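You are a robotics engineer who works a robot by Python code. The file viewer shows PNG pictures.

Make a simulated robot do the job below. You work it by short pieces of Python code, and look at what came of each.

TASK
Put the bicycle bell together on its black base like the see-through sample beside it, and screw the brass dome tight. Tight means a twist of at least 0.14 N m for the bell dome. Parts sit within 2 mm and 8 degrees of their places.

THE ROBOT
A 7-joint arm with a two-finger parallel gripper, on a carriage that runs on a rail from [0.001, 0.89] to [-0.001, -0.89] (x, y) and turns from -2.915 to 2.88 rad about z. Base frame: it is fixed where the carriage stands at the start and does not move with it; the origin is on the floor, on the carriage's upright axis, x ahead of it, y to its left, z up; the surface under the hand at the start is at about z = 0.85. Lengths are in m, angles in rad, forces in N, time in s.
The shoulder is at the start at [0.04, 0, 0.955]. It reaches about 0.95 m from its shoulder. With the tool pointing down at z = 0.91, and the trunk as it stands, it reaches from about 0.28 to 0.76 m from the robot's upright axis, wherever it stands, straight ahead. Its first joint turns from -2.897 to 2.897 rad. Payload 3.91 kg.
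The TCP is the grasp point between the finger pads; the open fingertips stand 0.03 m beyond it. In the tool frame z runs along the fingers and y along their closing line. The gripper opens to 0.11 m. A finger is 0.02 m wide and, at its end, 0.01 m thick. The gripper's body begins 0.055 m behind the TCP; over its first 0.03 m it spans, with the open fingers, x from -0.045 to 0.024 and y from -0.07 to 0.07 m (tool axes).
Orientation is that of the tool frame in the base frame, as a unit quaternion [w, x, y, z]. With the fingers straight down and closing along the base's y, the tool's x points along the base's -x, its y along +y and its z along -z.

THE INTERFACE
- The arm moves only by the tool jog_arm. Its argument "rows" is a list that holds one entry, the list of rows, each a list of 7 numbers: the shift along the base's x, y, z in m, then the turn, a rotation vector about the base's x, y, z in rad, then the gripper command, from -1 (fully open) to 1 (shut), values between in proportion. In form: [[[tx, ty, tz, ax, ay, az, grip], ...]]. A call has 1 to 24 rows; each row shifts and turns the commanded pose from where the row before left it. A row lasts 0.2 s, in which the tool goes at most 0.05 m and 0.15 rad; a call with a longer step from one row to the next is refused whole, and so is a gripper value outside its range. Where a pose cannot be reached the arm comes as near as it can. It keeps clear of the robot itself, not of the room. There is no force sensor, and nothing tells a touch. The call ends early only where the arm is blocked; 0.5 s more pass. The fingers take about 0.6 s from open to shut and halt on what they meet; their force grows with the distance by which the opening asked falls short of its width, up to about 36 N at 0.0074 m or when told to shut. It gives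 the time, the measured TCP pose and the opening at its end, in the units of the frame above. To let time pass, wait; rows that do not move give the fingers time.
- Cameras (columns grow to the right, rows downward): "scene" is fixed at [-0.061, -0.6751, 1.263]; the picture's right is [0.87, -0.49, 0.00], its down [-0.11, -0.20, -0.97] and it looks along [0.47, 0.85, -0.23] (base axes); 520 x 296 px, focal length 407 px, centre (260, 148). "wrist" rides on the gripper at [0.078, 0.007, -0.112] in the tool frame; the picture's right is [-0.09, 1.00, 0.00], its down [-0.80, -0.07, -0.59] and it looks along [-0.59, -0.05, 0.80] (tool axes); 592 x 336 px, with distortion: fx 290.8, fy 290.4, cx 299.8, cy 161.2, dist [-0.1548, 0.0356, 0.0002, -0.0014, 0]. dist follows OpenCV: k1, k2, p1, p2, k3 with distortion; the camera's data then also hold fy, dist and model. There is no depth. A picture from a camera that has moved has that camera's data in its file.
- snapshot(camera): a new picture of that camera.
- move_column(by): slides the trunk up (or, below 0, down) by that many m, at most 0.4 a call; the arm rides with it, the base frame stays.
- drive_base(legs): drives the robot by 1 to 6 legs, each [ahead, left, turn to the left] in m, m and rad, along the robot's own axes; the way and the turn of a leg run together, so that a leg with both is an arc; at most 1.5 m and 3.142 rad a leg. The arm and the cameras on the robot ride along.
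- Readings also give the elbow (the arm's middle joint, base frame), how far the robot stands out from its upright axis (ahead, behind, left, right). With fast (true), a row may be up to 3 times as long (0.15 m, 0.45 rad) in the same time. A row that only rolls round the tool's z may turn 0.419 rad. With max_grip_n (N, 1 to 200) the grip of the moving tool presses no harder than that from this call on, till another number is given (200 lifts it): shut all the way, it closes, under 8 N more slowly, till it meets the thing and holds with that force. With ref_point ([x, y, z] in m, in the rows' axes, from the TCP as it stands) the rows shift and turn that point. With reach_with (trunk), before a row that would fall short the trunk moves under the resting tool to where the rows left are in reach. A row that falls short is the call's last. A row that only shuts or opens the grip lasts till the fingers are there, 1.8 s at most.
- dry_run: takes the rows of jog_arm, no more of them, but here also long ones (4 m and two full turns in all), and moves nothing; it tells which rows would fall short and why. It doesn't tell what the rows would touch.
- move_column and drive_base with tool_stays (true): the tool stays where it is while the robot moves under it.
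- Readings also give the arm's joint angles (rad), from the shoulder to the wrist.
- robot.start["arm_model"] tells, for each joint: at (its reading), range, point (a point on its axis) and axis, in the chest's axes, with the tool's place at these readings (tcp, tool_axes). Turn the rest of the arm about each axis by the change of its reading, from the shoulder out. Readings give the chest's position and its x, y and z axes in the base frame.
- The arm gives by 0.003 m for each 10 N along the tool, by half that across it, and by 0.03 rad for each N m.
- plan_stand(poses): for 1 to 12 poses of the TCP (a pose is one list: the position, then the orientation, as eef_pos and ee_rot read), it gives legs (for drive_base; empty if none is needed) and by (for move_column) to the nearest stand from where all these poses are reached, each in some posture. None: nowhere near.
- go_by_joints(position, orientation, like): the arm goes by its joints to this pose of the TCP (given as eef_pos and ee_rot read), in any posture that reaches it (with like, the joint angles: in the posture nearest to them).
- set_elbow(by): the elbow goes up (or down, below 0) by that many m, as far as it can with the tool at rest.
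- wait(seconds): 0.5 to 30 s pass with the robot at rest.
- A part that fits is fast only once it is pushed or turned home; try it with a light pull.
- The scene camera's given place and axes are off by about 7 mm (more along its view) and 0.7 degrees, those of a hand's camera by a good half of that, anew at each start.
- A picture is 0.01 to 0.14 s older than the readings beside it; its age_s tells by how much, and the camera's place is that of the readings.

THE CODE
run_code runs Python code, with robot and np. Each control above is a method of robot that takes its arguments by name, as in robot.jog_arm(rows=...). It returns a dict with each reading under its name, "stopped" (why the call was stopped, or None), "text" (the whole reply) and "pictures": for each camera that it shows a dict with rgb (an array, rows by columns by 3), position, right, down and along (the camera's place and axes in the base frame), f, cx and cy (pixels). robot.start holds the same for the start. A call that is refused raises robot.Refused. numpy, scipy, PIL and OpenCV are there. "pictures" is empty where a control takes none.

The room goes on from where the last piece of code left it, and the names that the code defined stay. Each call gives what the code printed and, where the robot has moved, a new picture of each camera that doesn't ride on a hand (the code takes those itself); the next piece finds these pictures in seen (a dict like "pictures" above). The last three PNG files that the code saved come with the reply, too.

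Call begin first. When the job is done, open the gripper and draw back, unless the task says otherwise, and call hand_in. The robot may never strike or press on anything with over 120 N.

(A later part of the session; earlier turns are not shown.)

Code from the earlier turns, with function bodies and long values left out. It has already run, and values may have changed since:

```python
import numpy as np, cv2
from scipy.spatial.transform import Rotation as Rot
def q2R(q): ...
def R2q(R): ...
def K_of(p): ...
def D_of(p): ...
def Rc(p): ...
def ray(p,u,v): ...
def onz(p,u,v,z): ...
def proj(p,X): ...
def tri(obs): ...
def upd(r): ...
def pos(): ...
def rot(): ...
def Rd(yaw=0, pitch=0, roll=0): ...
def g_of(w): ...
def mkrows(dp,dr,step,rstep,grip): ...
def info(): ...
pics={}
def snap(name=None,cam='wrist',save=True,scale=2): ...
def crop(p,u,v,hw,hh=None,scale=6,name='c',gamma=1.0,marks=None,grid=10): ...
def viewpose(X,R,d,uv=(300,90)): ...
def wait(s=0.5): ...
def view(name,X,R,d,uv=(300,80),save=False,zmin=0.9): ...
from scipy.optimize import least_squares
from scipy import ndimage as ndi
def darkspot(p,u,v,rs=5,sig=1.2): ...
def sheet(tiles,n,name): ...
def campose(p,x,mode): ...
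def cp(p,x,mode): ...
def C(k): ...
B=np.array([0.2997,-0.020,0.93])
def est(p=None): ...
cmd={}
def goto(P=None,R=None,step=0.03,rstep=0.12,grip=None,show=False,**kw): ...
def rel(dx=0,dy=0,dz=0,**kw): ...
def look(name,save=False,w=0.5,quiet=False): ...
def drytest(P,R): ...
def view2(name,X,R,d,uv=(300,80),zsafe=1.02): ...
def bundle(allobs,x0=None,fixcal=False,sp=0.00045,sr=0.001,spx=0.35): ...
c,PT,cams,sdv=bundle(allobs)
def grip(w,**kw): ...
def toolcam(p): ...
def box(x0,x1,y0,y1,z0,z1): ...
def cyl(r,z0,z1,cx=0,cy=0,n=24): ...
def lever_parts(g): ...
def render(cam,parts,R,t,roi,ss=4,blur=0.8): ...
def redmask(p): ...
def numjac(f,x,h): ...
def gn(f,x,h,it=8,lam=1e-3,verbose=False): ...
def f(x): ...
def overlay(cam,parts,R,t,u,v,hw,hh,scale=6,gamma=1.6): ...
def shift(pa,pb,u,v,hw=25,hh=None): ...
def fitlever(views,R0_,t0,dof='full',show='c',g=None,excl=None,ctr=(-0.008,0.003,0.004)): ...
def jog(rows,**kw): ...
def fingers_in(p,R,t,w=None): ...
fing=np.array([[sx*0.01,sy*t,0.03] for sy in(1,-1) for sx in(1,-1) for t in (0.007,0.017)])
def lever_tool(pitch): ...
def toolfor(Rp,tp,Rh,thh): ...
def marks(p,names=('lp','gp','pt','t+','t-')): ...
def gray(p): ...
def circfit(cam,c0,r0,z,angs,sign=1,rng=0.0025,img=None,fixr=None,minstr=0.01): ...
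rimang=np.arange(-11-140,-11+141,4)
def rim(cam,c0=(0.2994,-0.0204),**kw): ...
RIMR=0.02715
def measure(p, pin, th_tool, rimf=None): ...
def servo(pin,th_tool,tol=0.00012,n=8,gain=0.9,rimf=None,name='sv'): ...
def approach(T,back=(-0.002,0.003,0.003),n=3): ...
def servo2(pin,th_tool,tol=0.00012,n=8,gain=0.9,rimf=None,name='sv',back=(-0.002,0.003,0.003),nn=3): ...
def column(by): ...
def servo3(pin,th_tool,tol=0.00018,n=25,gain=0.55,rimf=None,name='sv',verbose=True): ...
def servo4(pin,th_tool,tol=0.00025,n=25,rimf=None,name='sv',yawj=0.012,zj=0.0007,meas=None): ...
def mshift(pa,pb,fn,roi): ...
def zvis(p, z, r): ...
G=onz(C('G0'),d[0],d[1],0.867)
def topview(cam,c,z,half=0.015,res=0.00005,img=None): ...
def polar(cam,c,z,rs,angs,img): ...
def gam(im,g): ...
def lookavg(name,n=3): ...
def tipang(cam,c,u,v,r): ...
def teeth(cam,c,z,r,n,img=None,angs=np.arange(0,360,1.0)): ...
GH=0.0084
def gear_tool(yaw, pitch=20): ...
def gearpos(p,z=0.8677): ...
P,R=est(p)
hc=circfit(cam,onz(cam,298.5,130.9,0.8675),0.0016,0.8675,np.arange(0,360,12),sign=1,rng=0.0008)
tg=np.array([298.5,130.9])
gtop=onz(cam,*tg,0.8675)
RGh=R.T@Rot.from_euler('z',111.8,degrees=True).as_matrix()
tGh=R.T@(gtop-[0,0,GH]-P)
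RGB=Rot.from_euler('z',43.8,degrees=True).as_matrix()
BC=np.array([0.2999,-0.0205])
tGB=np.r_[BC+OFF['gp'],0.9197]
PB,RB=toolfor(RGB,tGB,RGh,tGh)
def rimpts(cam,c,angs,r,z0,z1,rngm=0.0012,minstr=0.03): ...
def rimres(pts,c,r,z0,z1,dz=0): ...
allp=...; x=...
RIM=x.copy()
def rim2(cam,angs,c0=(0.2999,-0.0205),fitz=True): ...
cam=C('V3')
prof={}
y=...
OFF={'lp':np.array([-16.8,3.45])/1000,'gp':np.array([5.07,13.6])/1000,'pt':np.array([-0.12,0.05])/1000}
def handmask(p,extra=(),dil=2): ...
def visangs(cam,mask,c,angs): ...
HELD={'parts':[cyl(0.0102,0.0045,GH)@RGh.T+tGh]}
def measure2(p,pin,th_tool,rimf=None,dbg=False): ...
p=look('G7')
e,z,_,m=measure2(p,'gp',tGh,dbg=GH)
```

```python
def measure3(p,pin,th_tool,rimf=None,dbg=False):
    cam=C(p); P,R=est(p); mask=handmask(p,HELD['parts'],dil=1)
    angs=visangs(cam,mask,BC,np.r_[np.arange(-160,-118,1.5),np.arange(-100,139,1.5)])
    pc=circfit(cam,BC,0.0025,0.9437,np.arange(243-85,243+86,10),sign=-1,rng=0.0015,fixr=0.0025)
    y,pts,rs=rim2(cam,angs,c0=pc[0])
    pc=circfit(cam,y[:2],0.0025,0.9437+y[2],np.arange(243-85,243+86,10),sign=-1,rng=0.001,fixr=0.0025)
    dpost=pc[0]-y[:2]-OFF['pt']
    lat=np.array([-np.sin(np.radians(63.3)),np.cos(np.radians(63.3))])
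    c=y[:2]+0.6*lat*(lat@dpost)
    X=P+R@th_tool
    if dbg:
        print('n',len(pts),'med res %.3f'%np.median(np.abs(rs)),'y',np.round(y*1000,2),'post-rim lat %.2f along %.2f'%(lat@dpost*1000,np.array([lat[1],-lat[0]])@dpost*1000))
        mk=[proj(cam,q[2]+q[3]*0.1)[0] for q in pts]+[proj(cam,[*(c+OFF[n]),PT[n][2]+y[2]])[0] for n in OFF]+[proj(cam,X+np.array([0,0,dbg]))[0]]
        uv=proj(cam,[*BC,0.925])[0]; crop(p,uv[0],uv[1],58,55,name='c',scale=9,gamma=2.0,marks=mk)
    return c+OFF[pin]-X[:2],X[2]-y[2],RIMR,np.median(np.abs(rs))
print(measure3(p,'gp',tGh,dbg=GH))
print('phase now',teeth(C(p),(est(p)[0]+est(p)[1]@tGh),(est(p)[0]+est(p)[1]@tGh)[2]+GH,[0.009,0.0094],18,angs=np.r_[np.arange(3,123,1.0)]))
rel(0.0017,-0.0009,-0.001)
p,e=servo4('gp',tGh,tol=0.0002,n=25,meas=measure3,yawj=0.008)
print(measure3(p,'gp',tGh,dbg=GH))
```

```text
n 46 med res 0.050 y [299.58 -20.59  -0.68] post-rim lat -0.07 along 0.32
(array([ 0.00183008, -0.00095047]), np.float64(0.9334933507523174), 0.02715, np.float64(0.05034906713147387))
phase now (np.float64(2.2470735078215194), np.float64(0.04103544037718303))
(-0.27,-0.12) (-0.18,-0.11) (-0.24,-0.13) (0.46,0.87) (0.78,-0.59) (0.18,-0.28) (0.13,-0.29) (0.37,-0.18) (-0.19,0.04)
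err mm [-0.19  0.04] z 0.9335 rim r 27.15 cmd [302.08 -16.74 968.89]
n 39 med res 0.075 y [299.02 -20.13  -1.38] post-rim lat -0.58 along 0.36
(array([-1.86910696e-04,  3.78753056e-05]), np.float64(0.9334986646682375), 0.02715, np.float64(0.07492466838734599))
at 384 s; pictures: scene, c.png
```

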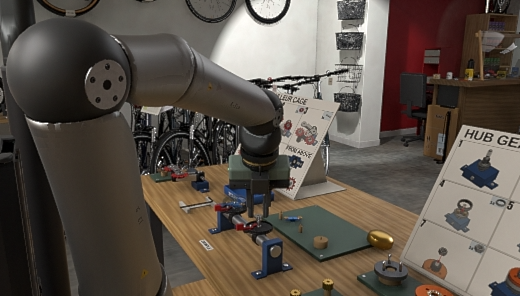

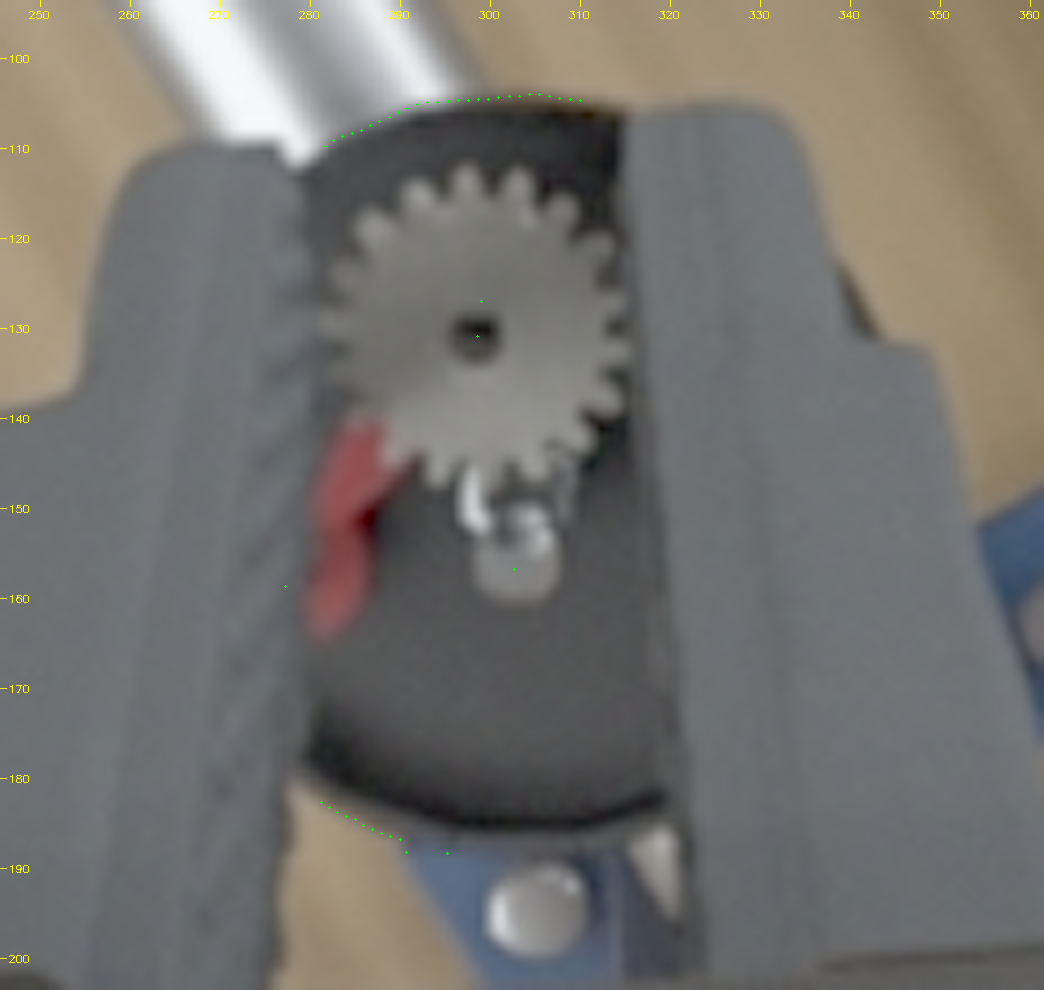

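```python
lat=np.array([-np.sin(np.radians(63.3)),np.cos(np.radians(63.3))]); alo=np.array([lat[1],-lat[0]])
def measure3(p,pin,th_tool,rimf=None,dbg=False):
    cam=C(p); P,R=est(p); mask=handmask(p,HELD['parts'],dil=1)
    angs=visangs(cam,mask,BC,np.r_[np.arange(-160,-118,1.5),np.arange(-100,139,1.5)])
    pa=np.arange(243-90,243+91,10)
    pc=circfit(cam,BC,0.0025,0.9437,pa,sign=-1,rng=0.0015,fixr=0.0025)
    y=np.r_[pc[0]-OFF['pt'],0]
    for it in range(3):
        pts=rimpts(cam,y[:2],angs,RIM[2],RIM[3]+y[2],RIM[4]+y[2],0.0015)
        pc=circfit(cam,y[:2],0.0025,0.9437+y[2],pa,sign=-1,rng=0.001,fixr=0.0025)
        s=least_squares(lambda y:np.r_[rimres(pts,y[:2],RIM[2],RIM[3],RIM[4],y[2]),y[2]*100,lat@(pc[0]-y[:2]-OFF['pt'])*1000*np.ones(20)*0.7],y,loss='soft_l1',f_scale=0.12,x_scale=0.001); y=s.x
    dpost=pc[0]-y[:2]-OFF['pt']; c=y[:2]+0.3*dpost; X=P+R@th_tool
    if dbg: print('n',len(pts),'y',np.round(y*1000,2),'post-rim lat %.2f along %.2f'%(lat@dpost*1000,alo@dpost*1000))
    return c+OFF[pin]-X[:2],X[2]-y[2],RIMR,0
p=lookavg('G8'); print(measure3(p,'gp',tGh,dbg=True))
cam=C(p); P,R=est(p); X=P+R@tGh+[0,0,GH]
# gear centre and phase from its teeth, near and far sides
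def gearfit(cam,X,angs):
    g=gray(cam); rs=np.arange(0.0080,0.0108,0.0002)
    def f(x):
        pr=polar(cam,X[:2]+x[:2],X[2],rs,angs,g)
        ph=np.cos(18*np.radians(angs-x[2]))[None,:]
        mod=1/(1+np.exp((rs[:,None]-(x[3]+0.00105*ph))/0.00035))
        out=[]
        for sl in np.array_split(np.arange(len(angs)),max(1,len(angs)//20)):
            A=np.c_[mod[:,sl].ravel(),np.ones(mod[:,sl].size)]; b=pr[:,sl].ravel(); out.append(b-A@np.linalg.lstsq(A,b,rcond=None)[0])
        return np.concatenate(out)
    ph0=teeth(cam,X,X[2],[0.009],18,angs=angs)[0]
    s=least_squares(f,[0,0,ph0,0.009],x_scale=[0.0003,0.0003,1,0.0003],diff_step=None,loss='soft_l1',f_scale=0.03); return s.x
x=gearfit(cam,X,np.r_[np.arange(3,123,1.0),np.arange(200,300,1.0)]); print(np.round(x[:2]*1000,2),x[2],x[3])
x=gearfit(C('G0'),np.r_[G[:2],0.8675],np.arange(360.)); print(np.round(x[:2]*1000,2),x[2],x[3])
```

```text
G8 t 384.2 P [ 0.302  -0.012   0.9676] meas-cmd mm [-0.1  4.8 -1.2] mrad [ 2.9 -2.8  3.7] w 0.0185 q [-0.83 -0.4  -0.33  2.27  0.08  0.96  2.51]
n 44 y [299.16 -20.63  -5.98] post-rim lat -0.06 along -0.54
(array([-0.00040983, -0.00047062]), np.float64(0.938106712671762), 0.02715, 0)
[0.13 0.3 ] 2.5040516734741964 0.009225804453059674
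[0.03 0.02] 12.061523626725494 0.008906572046041136
at 385 s; pictures: scene
```

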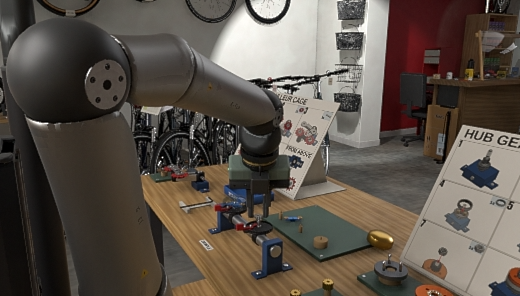

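```python
def measure3(p,pin,th_tool,rimf=None,dbg=False):
    cam=C(p); P,R=est(p); mask=handmask(p,HELD['parts'],dil=1)
    angs=visangs(cam,mask,BC,np.arange(30,110,1.5))
    pa=np.arange(243-90,243+91,10)
    pc=circfit(cam,BC,0.0025,0.9437,pa,sign=-1,rng=0.0015,fixr=0.0025)
    pc=circfit(cam,pc[0],0.0025,0.9437,pa,sign=-1,rng=0.001,fixr=0.0025)
    c=pc[0]-OFF['pt']
    pts=rimpts(cam,c,angs,RIM[2],RIM[3],RIM[4],0.0015)
    da=least_squares(lambda a:rimres(pts,c+alo*a[0]/1000,RIM[2],RIM[3],RIM[4]),[0.],loss='soft_l1',f_scale=0.1).x[0]
    c=c+alo*da/1000*0.65; X=P+R@th_tool
    if dbg: print('n',len(pts),'c',np.round(c*1000,2),'rim-post along %.2f'%da)
    return c+OFF[pin]-X[:2],X[2],RIMR,0
print(measure3(p,'gp',tGh,dbg=True))
X0=cmd['P']+cmd['R']@tGh; Rn=Rot.from_euler('z',1.3,degrees=True).as_matrix()@cmd['R']
goto(X0-Rn@tGh,Rn)
p,e=servo4('gp',tGh,tol=0.0002,n=25,meas=measure3,yawj=0.006)
print(measure3(p,'gp',tGh,dbg=True))
P,R=est(p); print('phase',gearfit(C(p),P+R@tGh+[0,0,GH],np.r_[np.arange(3,123,1.0),np.arange(200,300,1.0)])[2],'axis',(R@RGh)[:,2])
crop(p,298,135,30,32,name='c',scale=14,gamma=2.0)
```

```text
n 28 c [299.7 -20.1] rim-post along -0.61
(array([0.00018515, 0.00020785]), np.float64(0.9321222486217602), 0.02715, 0)
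(-0.03,0.24) (0.76,-0.31) (0.18,0.23) (0.18,0.13) (-0.76,0.58) (-0.87,0.55) (-0.70,0.66) (-0.20,-0.68) (0.31,-0.98) (0.33,-0.99) (0.83,-0.10) (-0.04,1.13) (-0.05,1.13) (-0.68,0.19) (0.33,-0.17) (0.35,-0.21) (-1.08,0.45) (-1.00,0.40) (-0.03,-0.12)
err mm [-0.03 -0.12] z 0.9322 rim r 27.15 cmd [301.71 -15.89 968.58]
n 27 c [299.72 -21.38] rim-post along -0.34
(array([-2.60004849e-05, -1.15567877e-04]), np.float64(0.9321973770509101), 0.02715, 0)
phase 3.4115680973436118 axis [-0.00320879 -0.00291479  0.9999906 ]
at 404 s; pictures: scene, c.png
```

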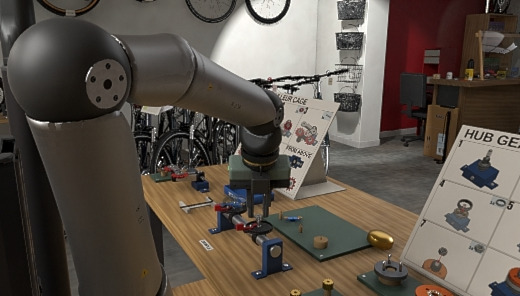

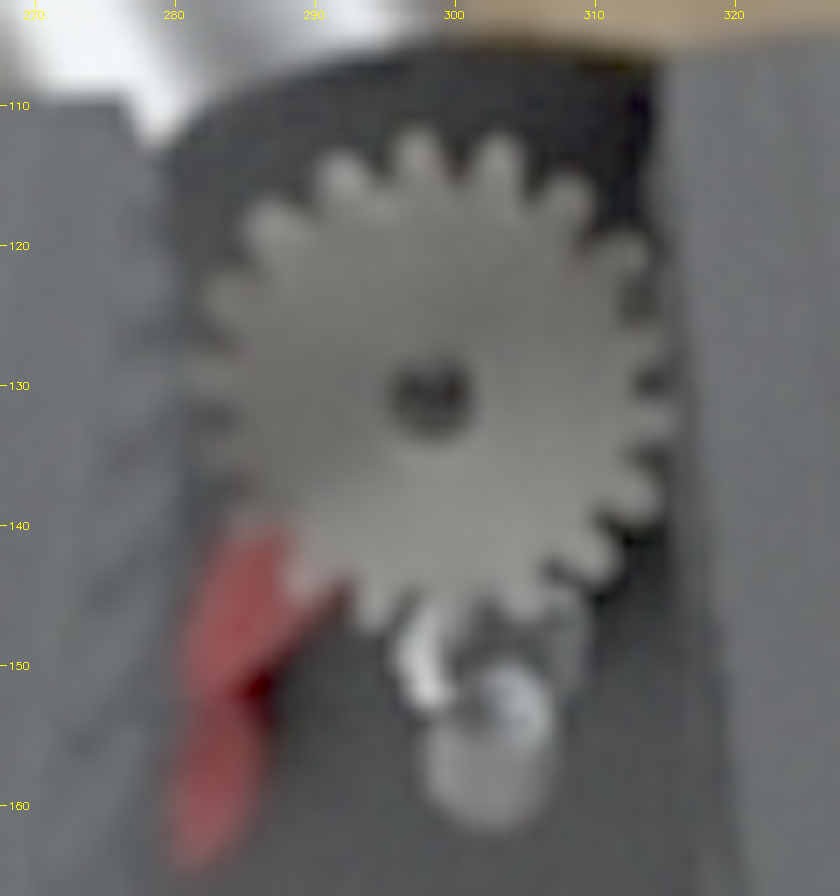

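```python
pref=p; z0=cmd['P'][2]; zs=0.9322; tiles=[]
def gshift(pa,pb):
    return shift(pa,pb,298,118,14,7)[:2]
for by in (-0.0025,-0.001,-0.001,-0.001,-0.001,-0.001):
    column(by); p=look('sv',quiet=True); e,z,_,_=measure3(p,'gp',tGh); sh=gshift(pref,p)
    print(np.round(e*1000,2),'z %.4f exp %.4f'%(z,zs+cmd['P'][2]-z0),'shift',sh,'w',p['w'])
    tiles.append(crop(p,298,135,25,30,name=None,scale=9,gamma=2.0))
    if np.abs(sh).max()>0.5: break
sheet(tiles,3,'c')
```

```text
[-0.12 -0.11] z 0.9296 exp 0.9297 shift [0.01 0.05] w 0.0185
[-0.07 -0.07] z 0.9283 exp 0.9287 shift [0.04 0.11] w 0.0185
[ 0.03 -0.18] z 0.9275 exp 0.9277 shift [0.03 0.14] w 0.0185
[ 0.08 -0.19] z 0.9264 exp 0.9267 shift [0.1  0.14] w 0.0185
[ 0.01 -0.16] z 0.9254 exp 0.9257 shift [0.11 0.11] w 0.0185
[ 0.09 -0.05] z 0.9234 exp 0.9247 shift [0.14 0.16] w 0.0185
at 411 s; pictures: scene, c.png
```

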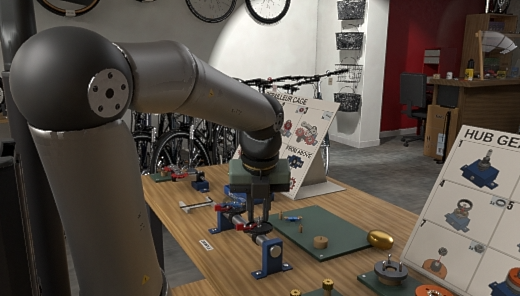

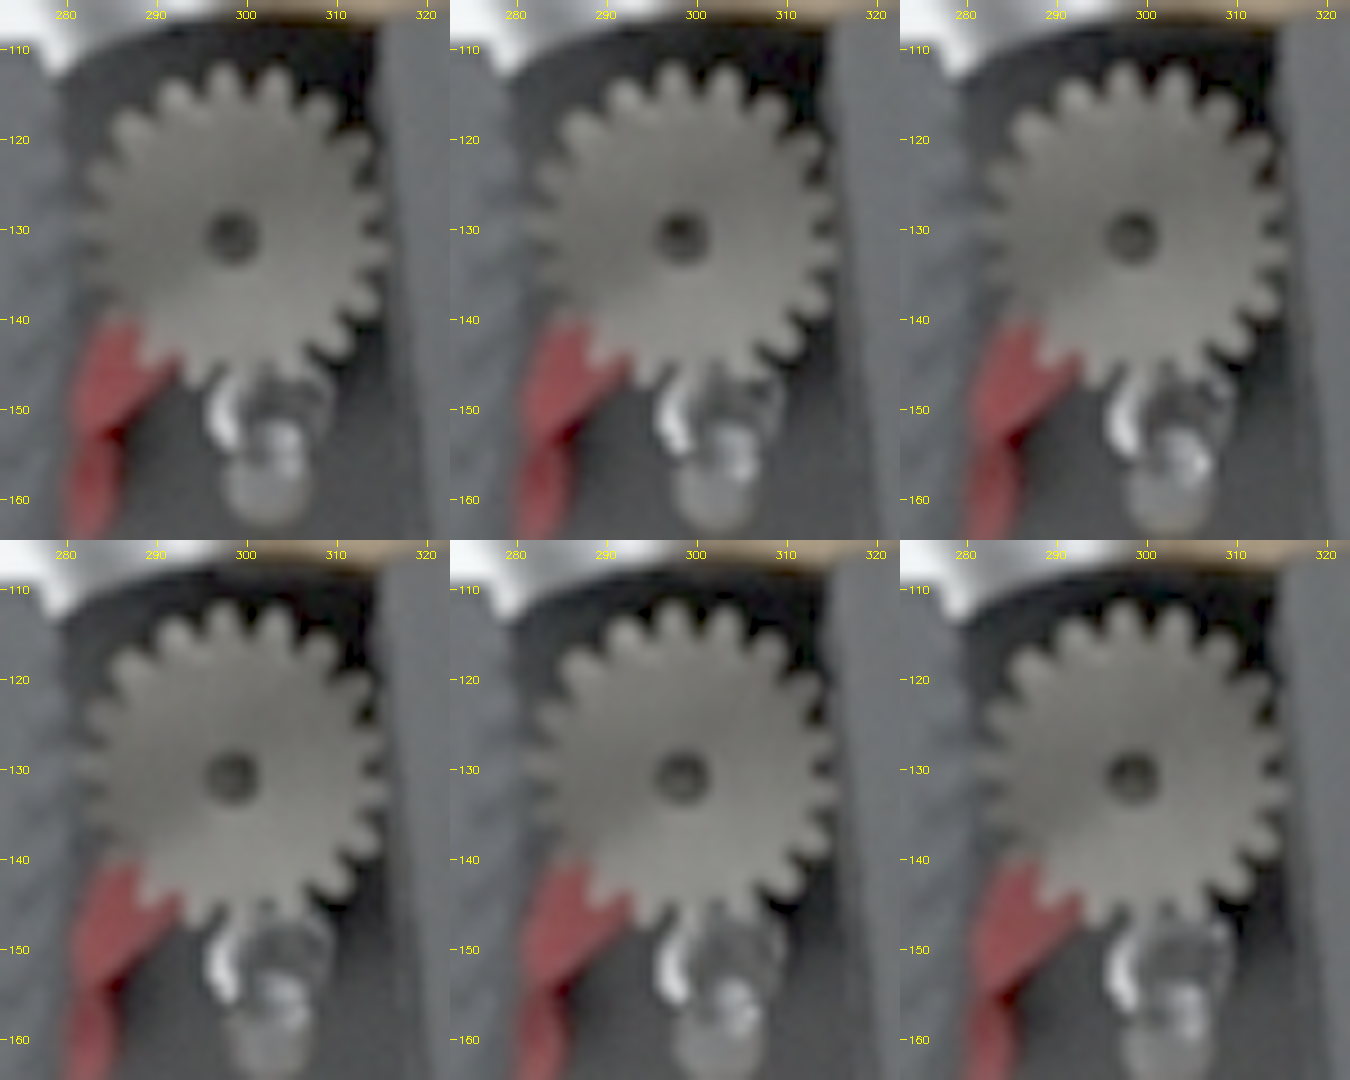

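```python
tiles=[]; p1=p
for by in (-0.001,-0.001,-0.001,-0.0007):
    column(by); p=look('sv',quiet=True); e,z,_,_=measure3(p,'gp',tGh); sh=gshift(pref,p)
    print(np.round(e*1000,2),'z %.4f exp %.4f'%(z,zs+cmd['P'][2]-z0),'shift',sh,'w',p['w'],'post',shift(p1,p,303,160,8,7),'blue',shift(p1,p,365,160,14,20))
    tiles.append(crop(p,298,138,25,33,name=None,scale=8,gamma=2.0))
    if np.abs(sh).max()>0.5: break
sheet(tiles,4,'c')
```

```text
[-0.06 -0.18] z 0.9232 exp 0.9237 shift [0.2  0.26] w 0.0185 post [-0.18  0.31  0.99] blue [0.15 0.13 0.99]
[-0.17 -0.33] z 0.9234 exp 0.9227 shift [0.27 0.25] w 0.0185 post [-0.17  0.86  0.99] blue [0.28 0.53 1.  ]
[-0.07 -0.19] z 0.9213 exp 0.9217 shift [0.27 0.26] w 0.0185 post [-0.25  1.34  0.98] blue [0.47 1.   0.99]
[-0.13 -0.27] z 0.9207 exp 0.9210 shift [0.26 0.36] w 0.0185 post [-0.24  2.03  0.98] blue [0.63 1.41 0.99]
at 415 s; pictures: scene, c.png
```

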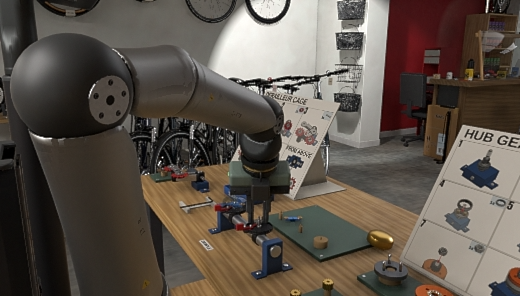

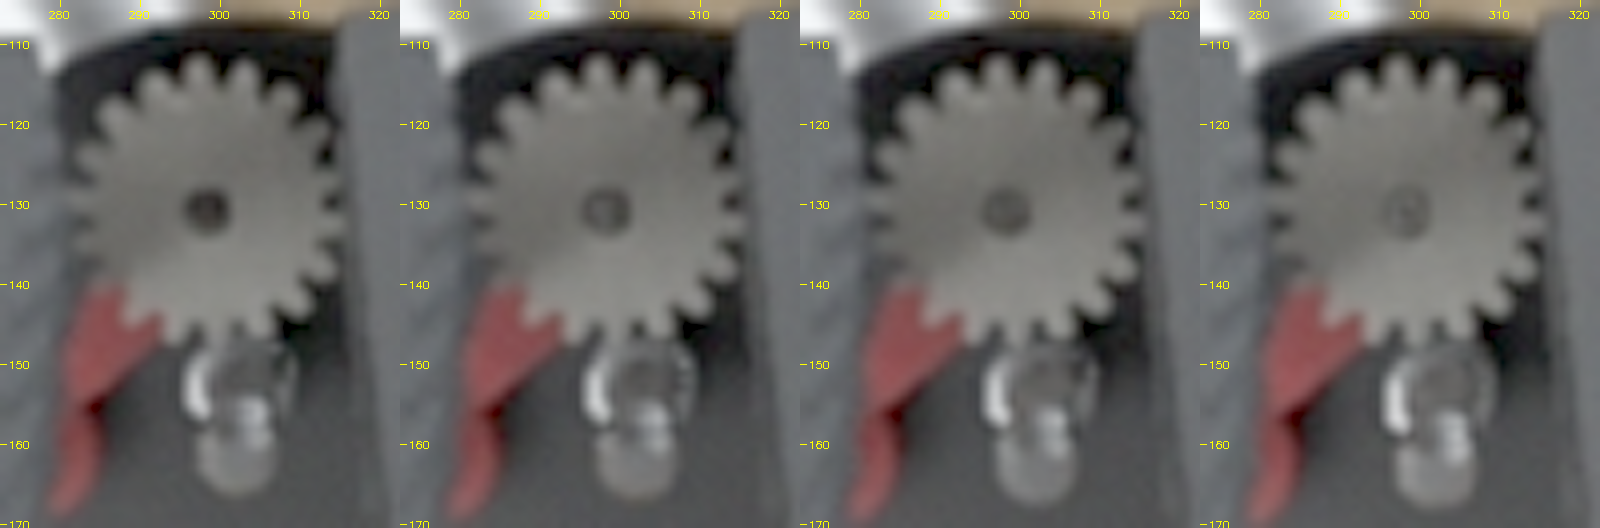

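```python
grip(0.0225); look('G9')
column(0.03); grip(0.07); p=look('G10')
cam=C(p); y,pts,rs=rim2(cam,visangs(cam,handmask(p),BC,np.arange(-160,139,2.0))); print(y)
sheet([crop(pics['G9'],298,138,45,45,name=None,scale=8,gamma=2.0),crop(p,302,138,45,45,name=None,scale=8,gamma=2.0)],2,'c')
```

```text
G9 t 416.4 P [ 0.3021 -0.0115  0.9562] meas-cmd mm [ 0.4  4.4 -1.1] mrad [ 1.7 -1.5 -3.2] w 0.0228 q [-0.84 -0.4  -0.34  2.27  0.08  0.96  2.5 ]
G10 t 418.8 P [ 0.303  -0.0122  0.9862] meas-cmd mm [ 1.3  3.7 -1.2] mrad [ 2.1 -3.  -3.7] w 0.0702 q [-0.84 -0.4  -0.34  2.26  0.08  0.96  2.5 ]
[ 0.29989319 -0.02087167 -0.00070483]
at 419 s; pictures: scene, c.png
```

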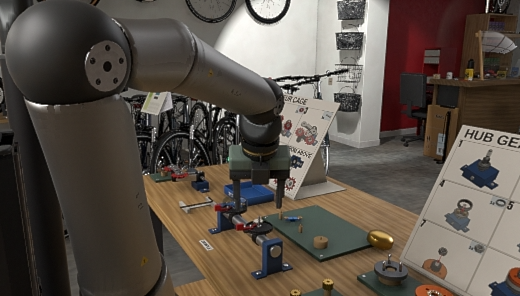

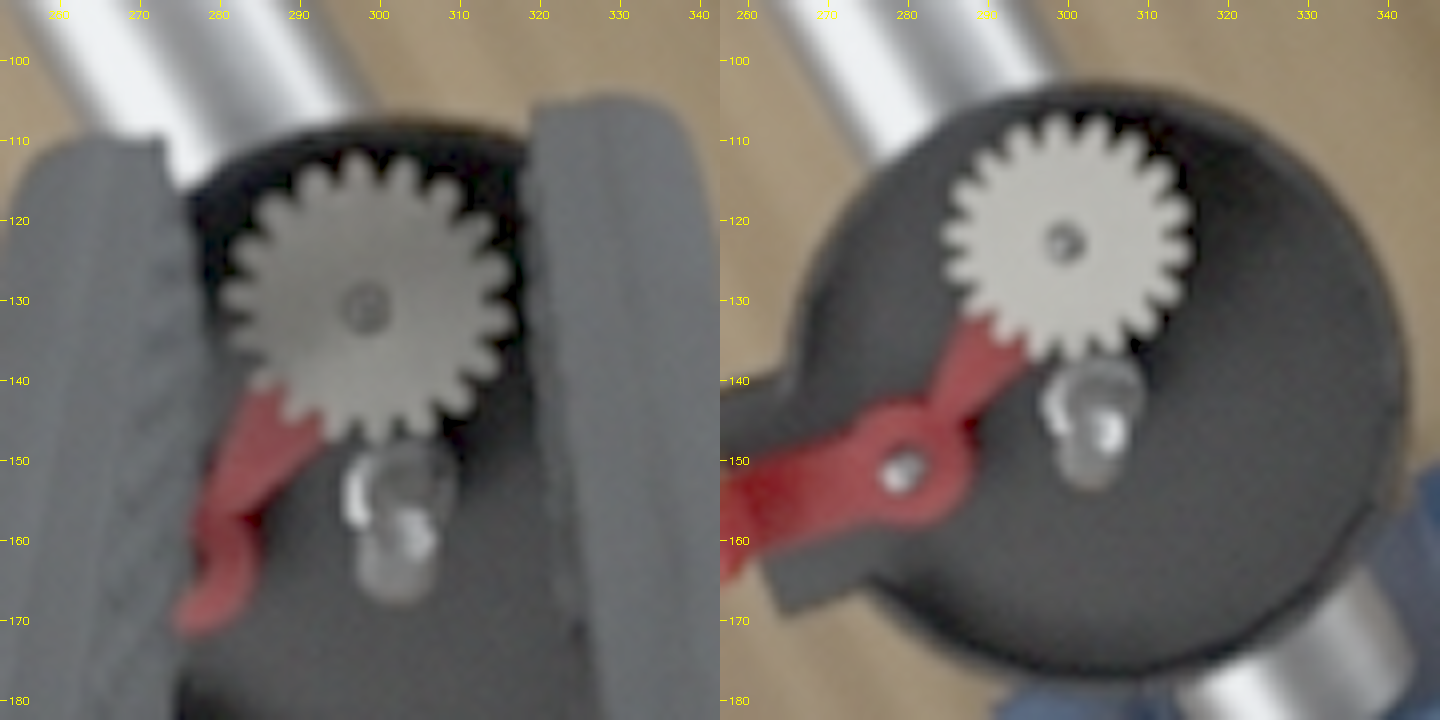

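```python
gc=np.r_[y[:2]+OFF['gp'],0.9283]; print('phase',gearfit(C('G10'),gc,np.r_[np.arange(-80,180,1.0)]))
grip(0.11)
view2('H-90',B,Rd(-90,-20),0.185,(300,100),zsafe=1.01)
sheet([crop(pics['H-90'],290,88,60,45,name=None,scale=7,gamma=2.0),crop(pics['s-90'],290,88,60,45,name=None,scale=7,gamma=2.0)],2,'c1')
rel(dz=0.05); goto([0.42,0.03,1.02],Rd(0),rstep=0.14)
RC=PT['rotor'].copy()
grip(0.07)
view2('R0',RC,Rd(-15,10),0.17,(300,70),zsafe=0.96)
p=pics['R0']; cam=C(p); uv=proj(cam,RC)[0]
crop(p,uv[0],uv[1],50,55,name='c2',scale=8,gamma=1.5)
```

```text
phase [2.13117151e-04 1.67362974e-04 4.61255447e+00 9.19554261e-03]
H-90 t 423.0 P [0.2988 0.0016 0.9832] meas-cmd mm [-0.4  4.2 -0.1] mrad [ 3.8 -0.3 -0.6] w 0.1099 q [-0.88 -0.09 -0.13  2.03 -0.26  1.45  2.4 ]
R0 t 431.1 P [0.4859 0.0821 0.9097] meas-cmd mm [ 2.6  4.  -1.1] mrad [-2.1  4.2 -1.6] w 0.0698 q [-0.72  0.45 -0.35  1.54  0.26  1.32  0.58]
at 431 s; pictures: scene, c1.png, c2.png
```

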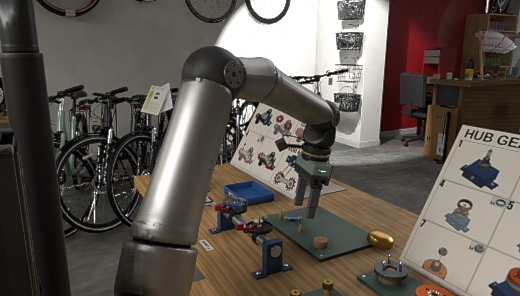

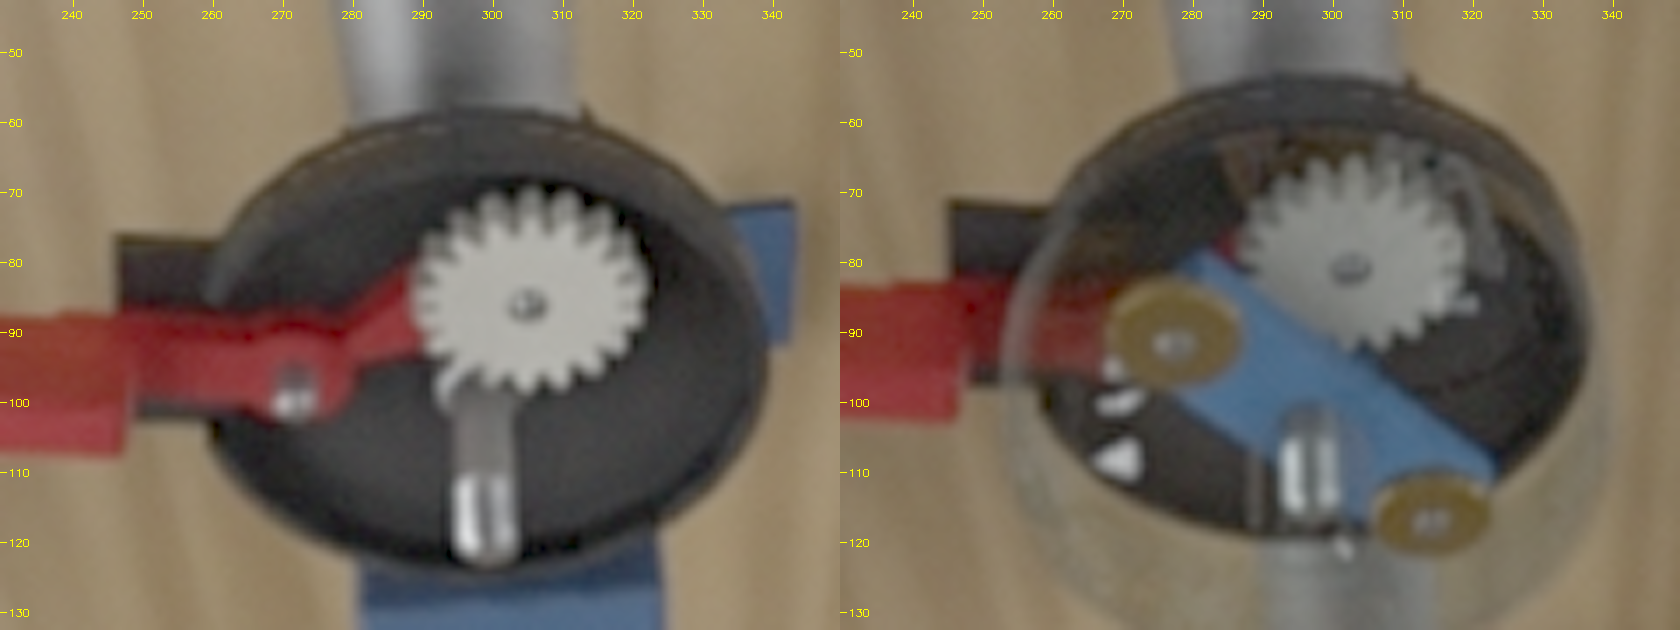

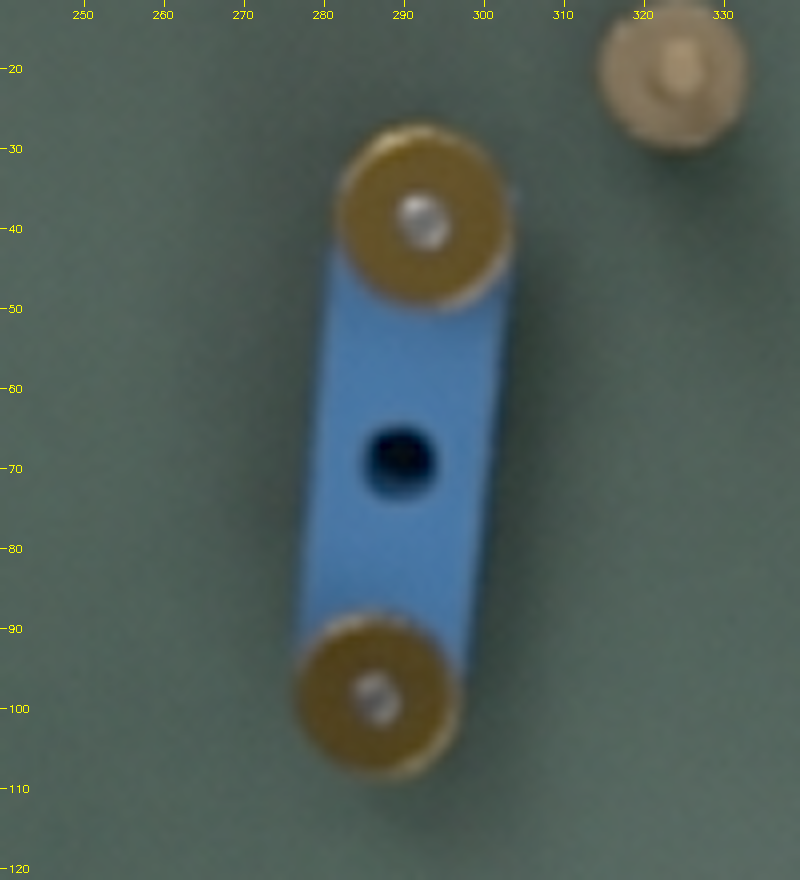

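```python
cam=C('R0'); hc=circfit(cam,onz(cam,289.7,69.4,0.8675),0.0026,0.8675,np.arange(0,360,12),sign=1,rng=0.001); print(hc)
RC=np.r_[hc[0],0.8675]; w1=onz(cam,292.4,39.1,0.8705); w2=onz(cam,286.6,98.9,0.8705); barang=np.degrees(np.arctan2(*(w2-w1)[1::-1])); print(w1,w2,barang,np.linalg.norm(w2-w1))
tiles=[]
for yaw in (65,100):
    R=Rd(yaw,-55); P=viewpose(RC-[0,0,0.004],R,0.137,(300,38))
    rel(dz=0.04); print(drytest(P+[0,0,0.04],R),'tip low %.4f'%(fing*[1,4,1]@R.T+P)[:,2].min())
    goto(P+[0,0,0.04],R); goto(P,step=0.01); p=lookavg('R%d'%yaw)
    uv=proj(C(p),RC)[0]; tiles.append(crop(p,uv[0],uv[1]-6,36,22,name=None,scale=15,gamma=2.4,grid=5))
sheet(tiles,1,'c')
```

```text
(array([0.45376538, 0.08805184]), np.float64(0.002616743442480376), np.float64(0.03204678767982738), 30)
[0.43880848 0.09547646 0.8705    ] [0.46827168 0.08090138 0.8705    ] -26.32103777972957 0.032871151445896835
every row is in reach tip low 0.8895
R65 t 437.2 P [0.4642 0.0983 0.9147] meas-cmd mm [ 2.   3.1 -0.2] mrad [-7.7  1.9  0.8] w 0.0698 q [-0.42  0.14 -0.12  2.22  1.55  0.65 -2.09]
every row is in reach tip low 0.8895
R100 t 442.2 P [0.4571 0.1026 0.9137] meas-cmd mm [ 0.5  3.9 -1.2] mrad [-7.8  0.2 -6. ] w 0.0698 q [-0.39  0.34 -0.18  1.94  1.15  1.19 -2.18]
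at 443 s; pictures: scene, c.png
```

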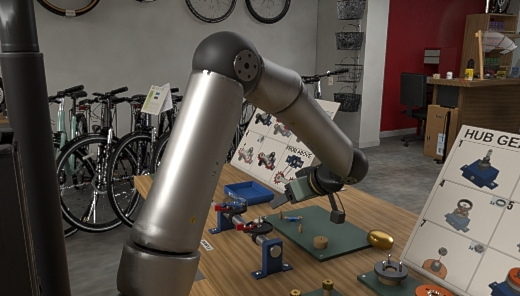

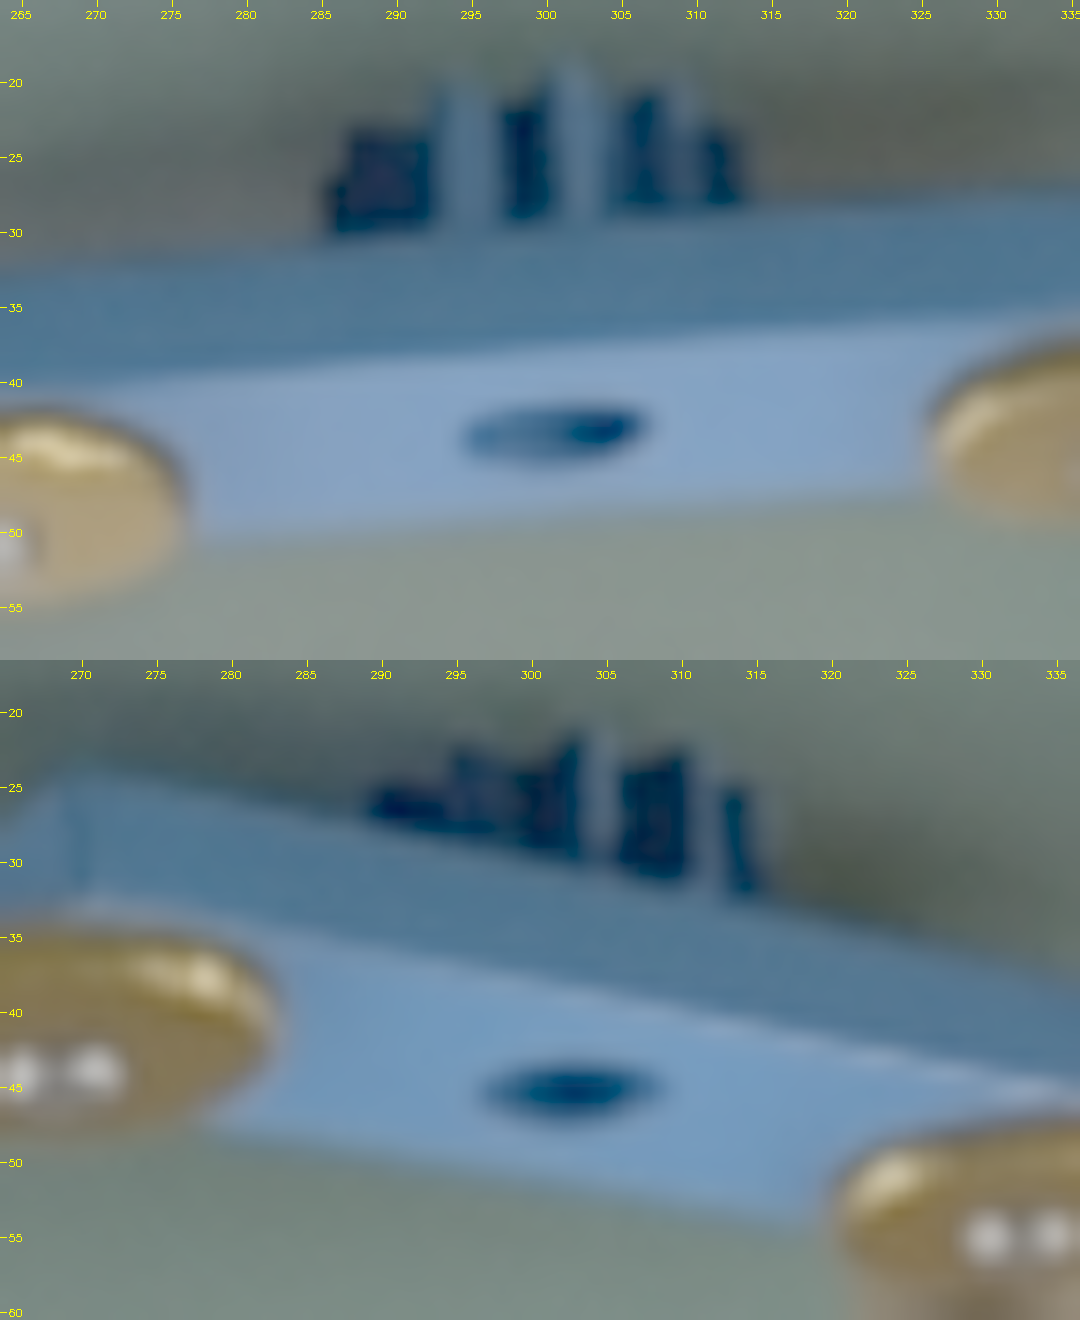

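```python
rel(dz=0.05)
for k,hole,tips in [('R65',(300.7,43.4),[(285.6,26.5),(287.6,22.6),(293.6,19.6),(301.4,18.3),(308.5,19.4),(313,23)]),
                    ('R100',(302.6,45.3),[(290,24.7),(295.6,22),(303.7,20.7),(311,21.7),(315.8,25)])]:
    cam=C(k); c=onz(cam,*hole,0.8675); print(k,c,'view az',np.degrees(np.arctan2(*(cam['position']-c)[1::-1]))%360)
    for r in (0.0057,0.006,0.0065): print(r,[tuple(map(float,tipang(cam,c,u,v,r))) for u,v in tips])
    print('rel bar',[round(float(tipang(cam,c,u,v,0.006)[0]-barang-360),1) for u,v in tips])
cam=cams['s0']; a=onz(cam,321.6,38.4,0.9356); b=onz(cam,271.8,86.2,0.9356); print('sample bar',np.degrees(np.arctan2(*(a-b)[1::-1])))
```

```text
R65 [0.45368782 0.08840587 0.8675    ] view az 243.99334957231997
0.0057 [(331.2, 859.4), (302.7, 859.0), (266.7, 858.9), (233.2, 858.8), (199.1, 858.8), (156.8, 858.8)]
0.006 [(325.4, 859.7), (297.9, 859.2), (265.4, 859.1), (233.7, 859.0), (202.1, 859.0), (162.6, 859.1)]
0.0065 [(307.9, 860.6), (291.8, 859.6), (263.6, 859.4), (234.6, 859.2), (206.2, 859.3), (180.1, 860.0)]
rel bar [-8.3, -35.8, -68.3, -100.0, -131.6, -171.1]
R100 [0.4531731  0.08832177 0.8675    ] view az 279.0203919368927
0.0057 [(333.0, 859.2), (301.0, 859.2), (266.3, 859.0), (230.1, 858.9), (192.0, 858.9)]
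0.006 [(328.9, 859.5), (299.8, 859.3), (266.9, 859.2), (233.5, 859.1), (192.0, 858.9)]
0.0065 [(323.6, 859.8), (298.0, 859.6), (267.9, 859.4), (238.1, 859.4), (203.3, 859.5)]
rel bar [-4.8, -33.9, -66.8, -100.2, -141.7]
sample bar 129.45479221485022
at 444 s; pictures: scene
```

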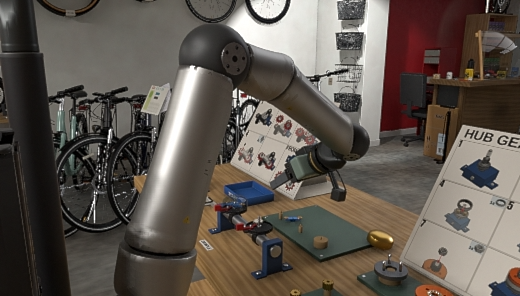

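```python
RH=0.0085
def rotor_tool(yaw,pitch=20):
    R=Rd(yaw,pitch); return np.array([0,0,0.0056])-R@np.array([-0.004,0,0.03]),R
dP,RR_=rotor_tool(barang+180); PR=np.array([0.4535,0.0882,0.86])+dP; print(PR)
rel(dz=0.02); goto([0.455,0.085,0.975],Rd(120)); grip(0.022)
print(drytest(PR,RR_))
goto(PR+[0,0,0.05],RR_); goto(PR+[0,-0.003,0.016],step=0.01); p=look('R1')
def rotorpos(p,z=0.8675,c=None):
    cam=C(p); d=darkspot(p,*proj(cam,RC if c is None else c)[0],rs=6,sig=2.2)
    hc=circfit(cam,onz(cam,d[0],d[1],z),0.0026,z,np.arange(0,360,12),sign=1,rng=0.001,fixr=0.0026); return np.r_[hc[0],z]
r1=rotorpos(p); P,R=est(p); e=r1-[0,0,0.0075]-P+dP; print(r1,'vs plan',np.round(e*1000,1))
crop(p,297,125,50,55,name='c',scale=7,gamma=1.5,marks=proj(C(p),r1))
```

```text
[0.44767225 0.09108292 0.89515886]
every row is in reach
R1 t 452.4 P [0.4492 0.0894 0.9119] meas-cmd mm [1.5 1.3 0.8] mrad [ 3.1 -3.5 -0.6] w 0.0219 q [-0.85  0.23 -0.18  1.87 -0.35  0.92 -1.81]
[0.45255103 0.08766346 0.8675    ] vs plan [ -2.5   1.2 -16.8]
at 452 s; pictures: scene, c.png
```

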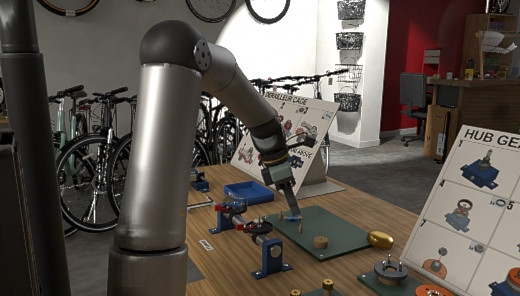

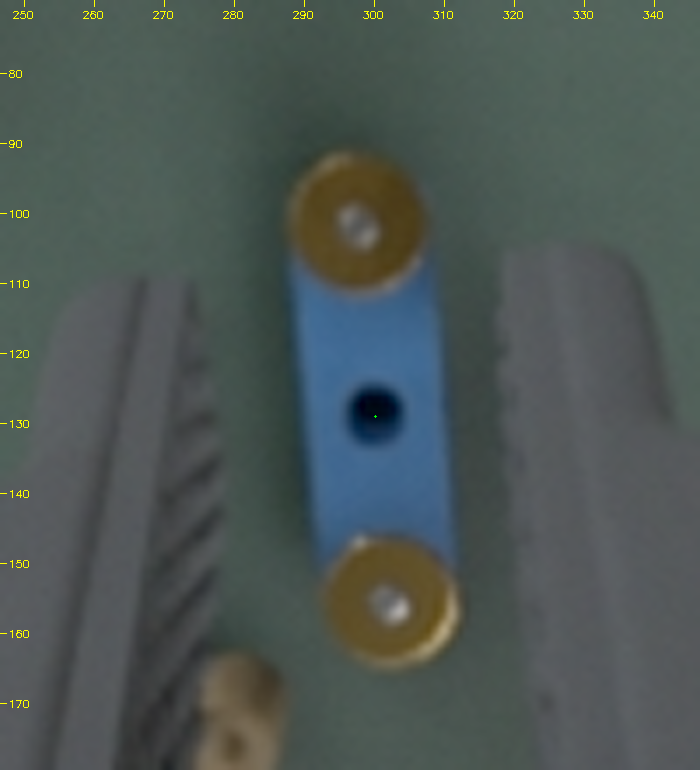

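```python
rel(-0.002,0.001,-0.008,step=0.004); rel(dz=-0.0085,step=0.003); p=look('R2')
r2=rotorpos(p); P,R=est(p); e=r2-[0,0,0.0075]-P+dP; print('vs plan',np.round(e*1000,1),'tool',np.round(R.T@e*1000,1))
fingers_in(p,Rot.from_euler('z',barang,degrees=True).as_matrix(),np.r_[r2[:2],0.86],w=0.012)
if np.abs(e).max()<0.0016:
    grip(0.016); grip(0.0,max_grip_n=20); look('R3'); column(0.025); look('R4')
    sheet([crop(pics[k],297,128,35,48,name=None,scale=7,gamma=1.6) for k in ['R2','R3','R4']],3,'c')
```

```text
R2 t 455.0 P [0.4481 0.0917 0.8937] meas-cmd mm [ 2.4  2.6 -1. ] mrad [ 3.8 -4.1  0.4] w 0.0219 q [-0.85  0.25 -0.18  1.9  -0.36  0.88 -1.78]
vs plan [-0.   0.1  1.5] tool [ 0.4 -0.1 -1.4]
corners in part frame mm
 [[13.3 -6.   8.9]
 [-5.5 -6.   2.1]
 [13.3  6.   9. ]
 [-5.5  6.   2.1]] z [0.8689 0.8621 0.869  0.8621]
R3 t 456.7 P [0.4481 0.0917 0.8937] meas-cmd mm [ 2.4  2.6 -0.9] mrad [ 3.8 -4.1  0.4] w 0.0111 q [-0.85  0.25 -0.18  1.9  -0.36  0.88 -1.78]
R4 t 458.0 P [0.4475 0.0913 0.9186] meas-cmd mm [ 1.9  2.2 -1.1] mrad [ 2.8 -2.2  0.6] w 0.0111 q [-0.87  0.25 -0.2   1.9  -0.35  0.88 -1.78]
at 458 s; pictures: scene, c.png
```

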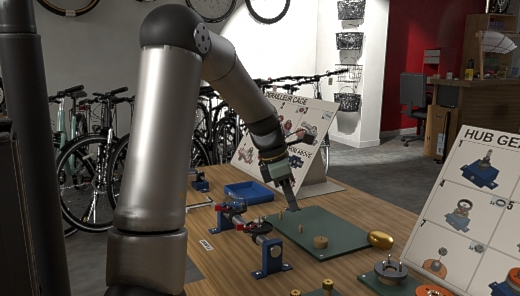

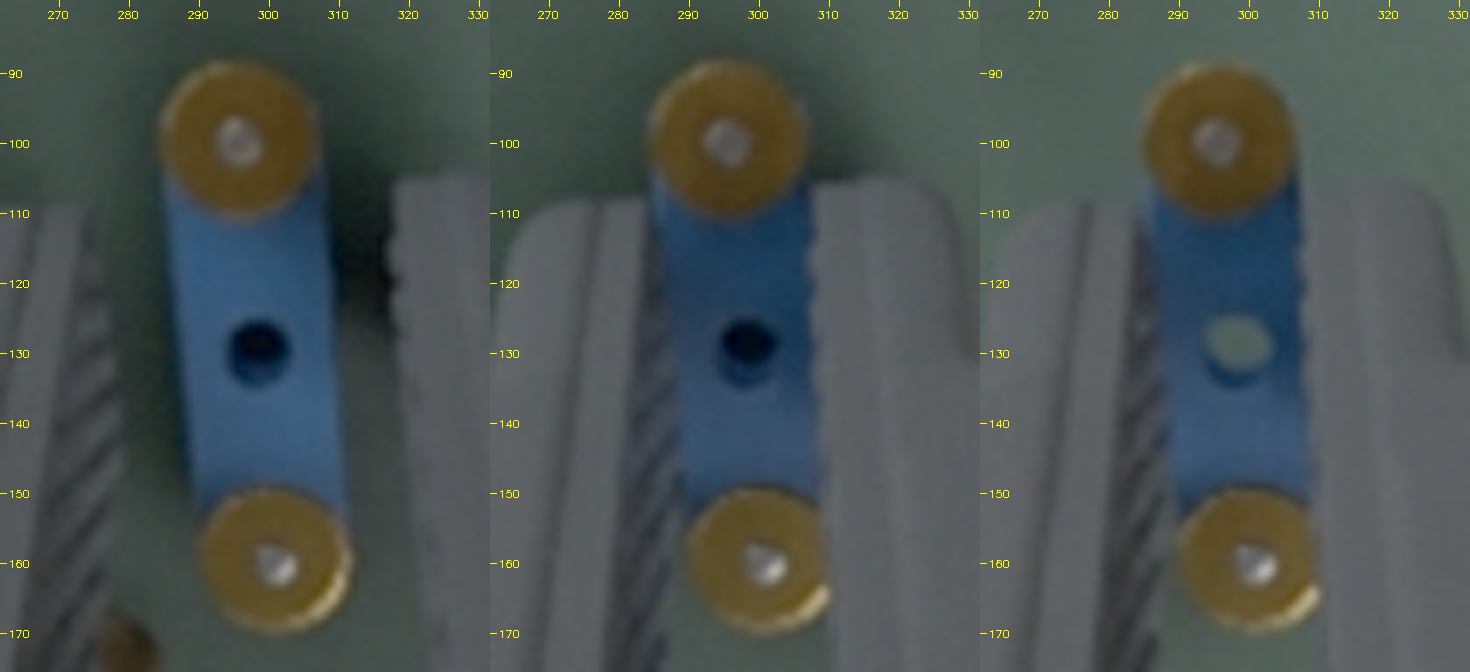

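```python
p=pics['R3']; cam=C(p); P,R=est(p)
r3=rotorpos(p); print('hole px R2',proj(C('R2'),r2),'R3',proj(cam,r3),shift(pics['R2'],p,296,100,8),shift(pics['R2'],p,300,160,7),shift(p,pics['R4'],296,100,8),shift(p,pics['R4'],300,160,7))
w1=onz(cam,295.6,99.8,0.8705); w2=onz(cam,300.9,160.2,0.8705); ba=np.degrees(np.arctan2(*(w1-w2)[1::-1])); print(ba,(w1+w2)/2,r3)
huv=proj(C('R2'),r2)[0]+[-0.35,0.0]; rtop=onz(cam,*huv,0.8675); print(huv,rtop)
RRh=R.T@Rot.from_euler('z',ba,degrees=True).as_matrix(); tRh=R.T@(rtop-[0,0,RH]-P); print(tRh)
RRB=Rot.from_euler('z',129,degrees=True).as_matrix(); tRB=np.r_[BC+OFF['pt'],0.9245]
PB,RB=toolfor(RRB,tRB,RRh,tRh); print(PB,RB[:,2])
rel(dz=0.05); goto([0.43,0.04,1.02]); 
for a in (-70,-70): goto(None,Rot.from_euler('z',a,degrees=True).as_matrix()@cmd['R'],rstep=0.14)
print(drytest(PB+[0,0,0.06],RB))
goto(PB+[0,0,0.06],RB); goto(PB+[0,-0.003,0.03],step=0.01); p=look('R5')
HELD['parts']=[box(-0.0225,0.0225,-0.0062,0.0062,0.005,0.0115)@RRh.T+tRh]
print(measure2(p,'pt',tRh,dbg=RH))
```

```text
hole px R2 [[298.45414557 130.03532431]] R3 [[298.13233523 130.32122135]] [-0.18  0.03  0.82] [-0.22 -0.    0.98] [-0.07  0.05  0.98] [-0.08 -0.07  0.99]
-26.137333465946654 [0.45399515 0.08882528 0.8705    ] [0.45383132 0.08918124 0.8675    ]
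[298.10414557 130.03532431] [0.45397597 0.08911214 0.8675    ]
[-0.00592085 -0.0001288   0.03483042]
[ 0.30404647 -0.02525438  0.95924113] [-0.21948119  0.2647784  -0.93899969]
every row is in reach
R5 t 468.5 P [ 0.3062 -0.0262  0.9896] meas-cmd mm [2.2 2.  0.4] mrad [-0.5  1.1 -2.9] w 0.0111 q [-0.88 -0.18 -0.54  2.15  0.25  1.27  1.17]
n 65 med res 0.05000905719169599 y [ 3.0045e+02 -2.0650e+01 -2.3000e-01]
(array([-0.00160078,  0.00083311]), np.float64(0.9550859804926556), 0.02715, np.float64(0.05000905719169599))
at 469 s; pictures: scene, c.png
```

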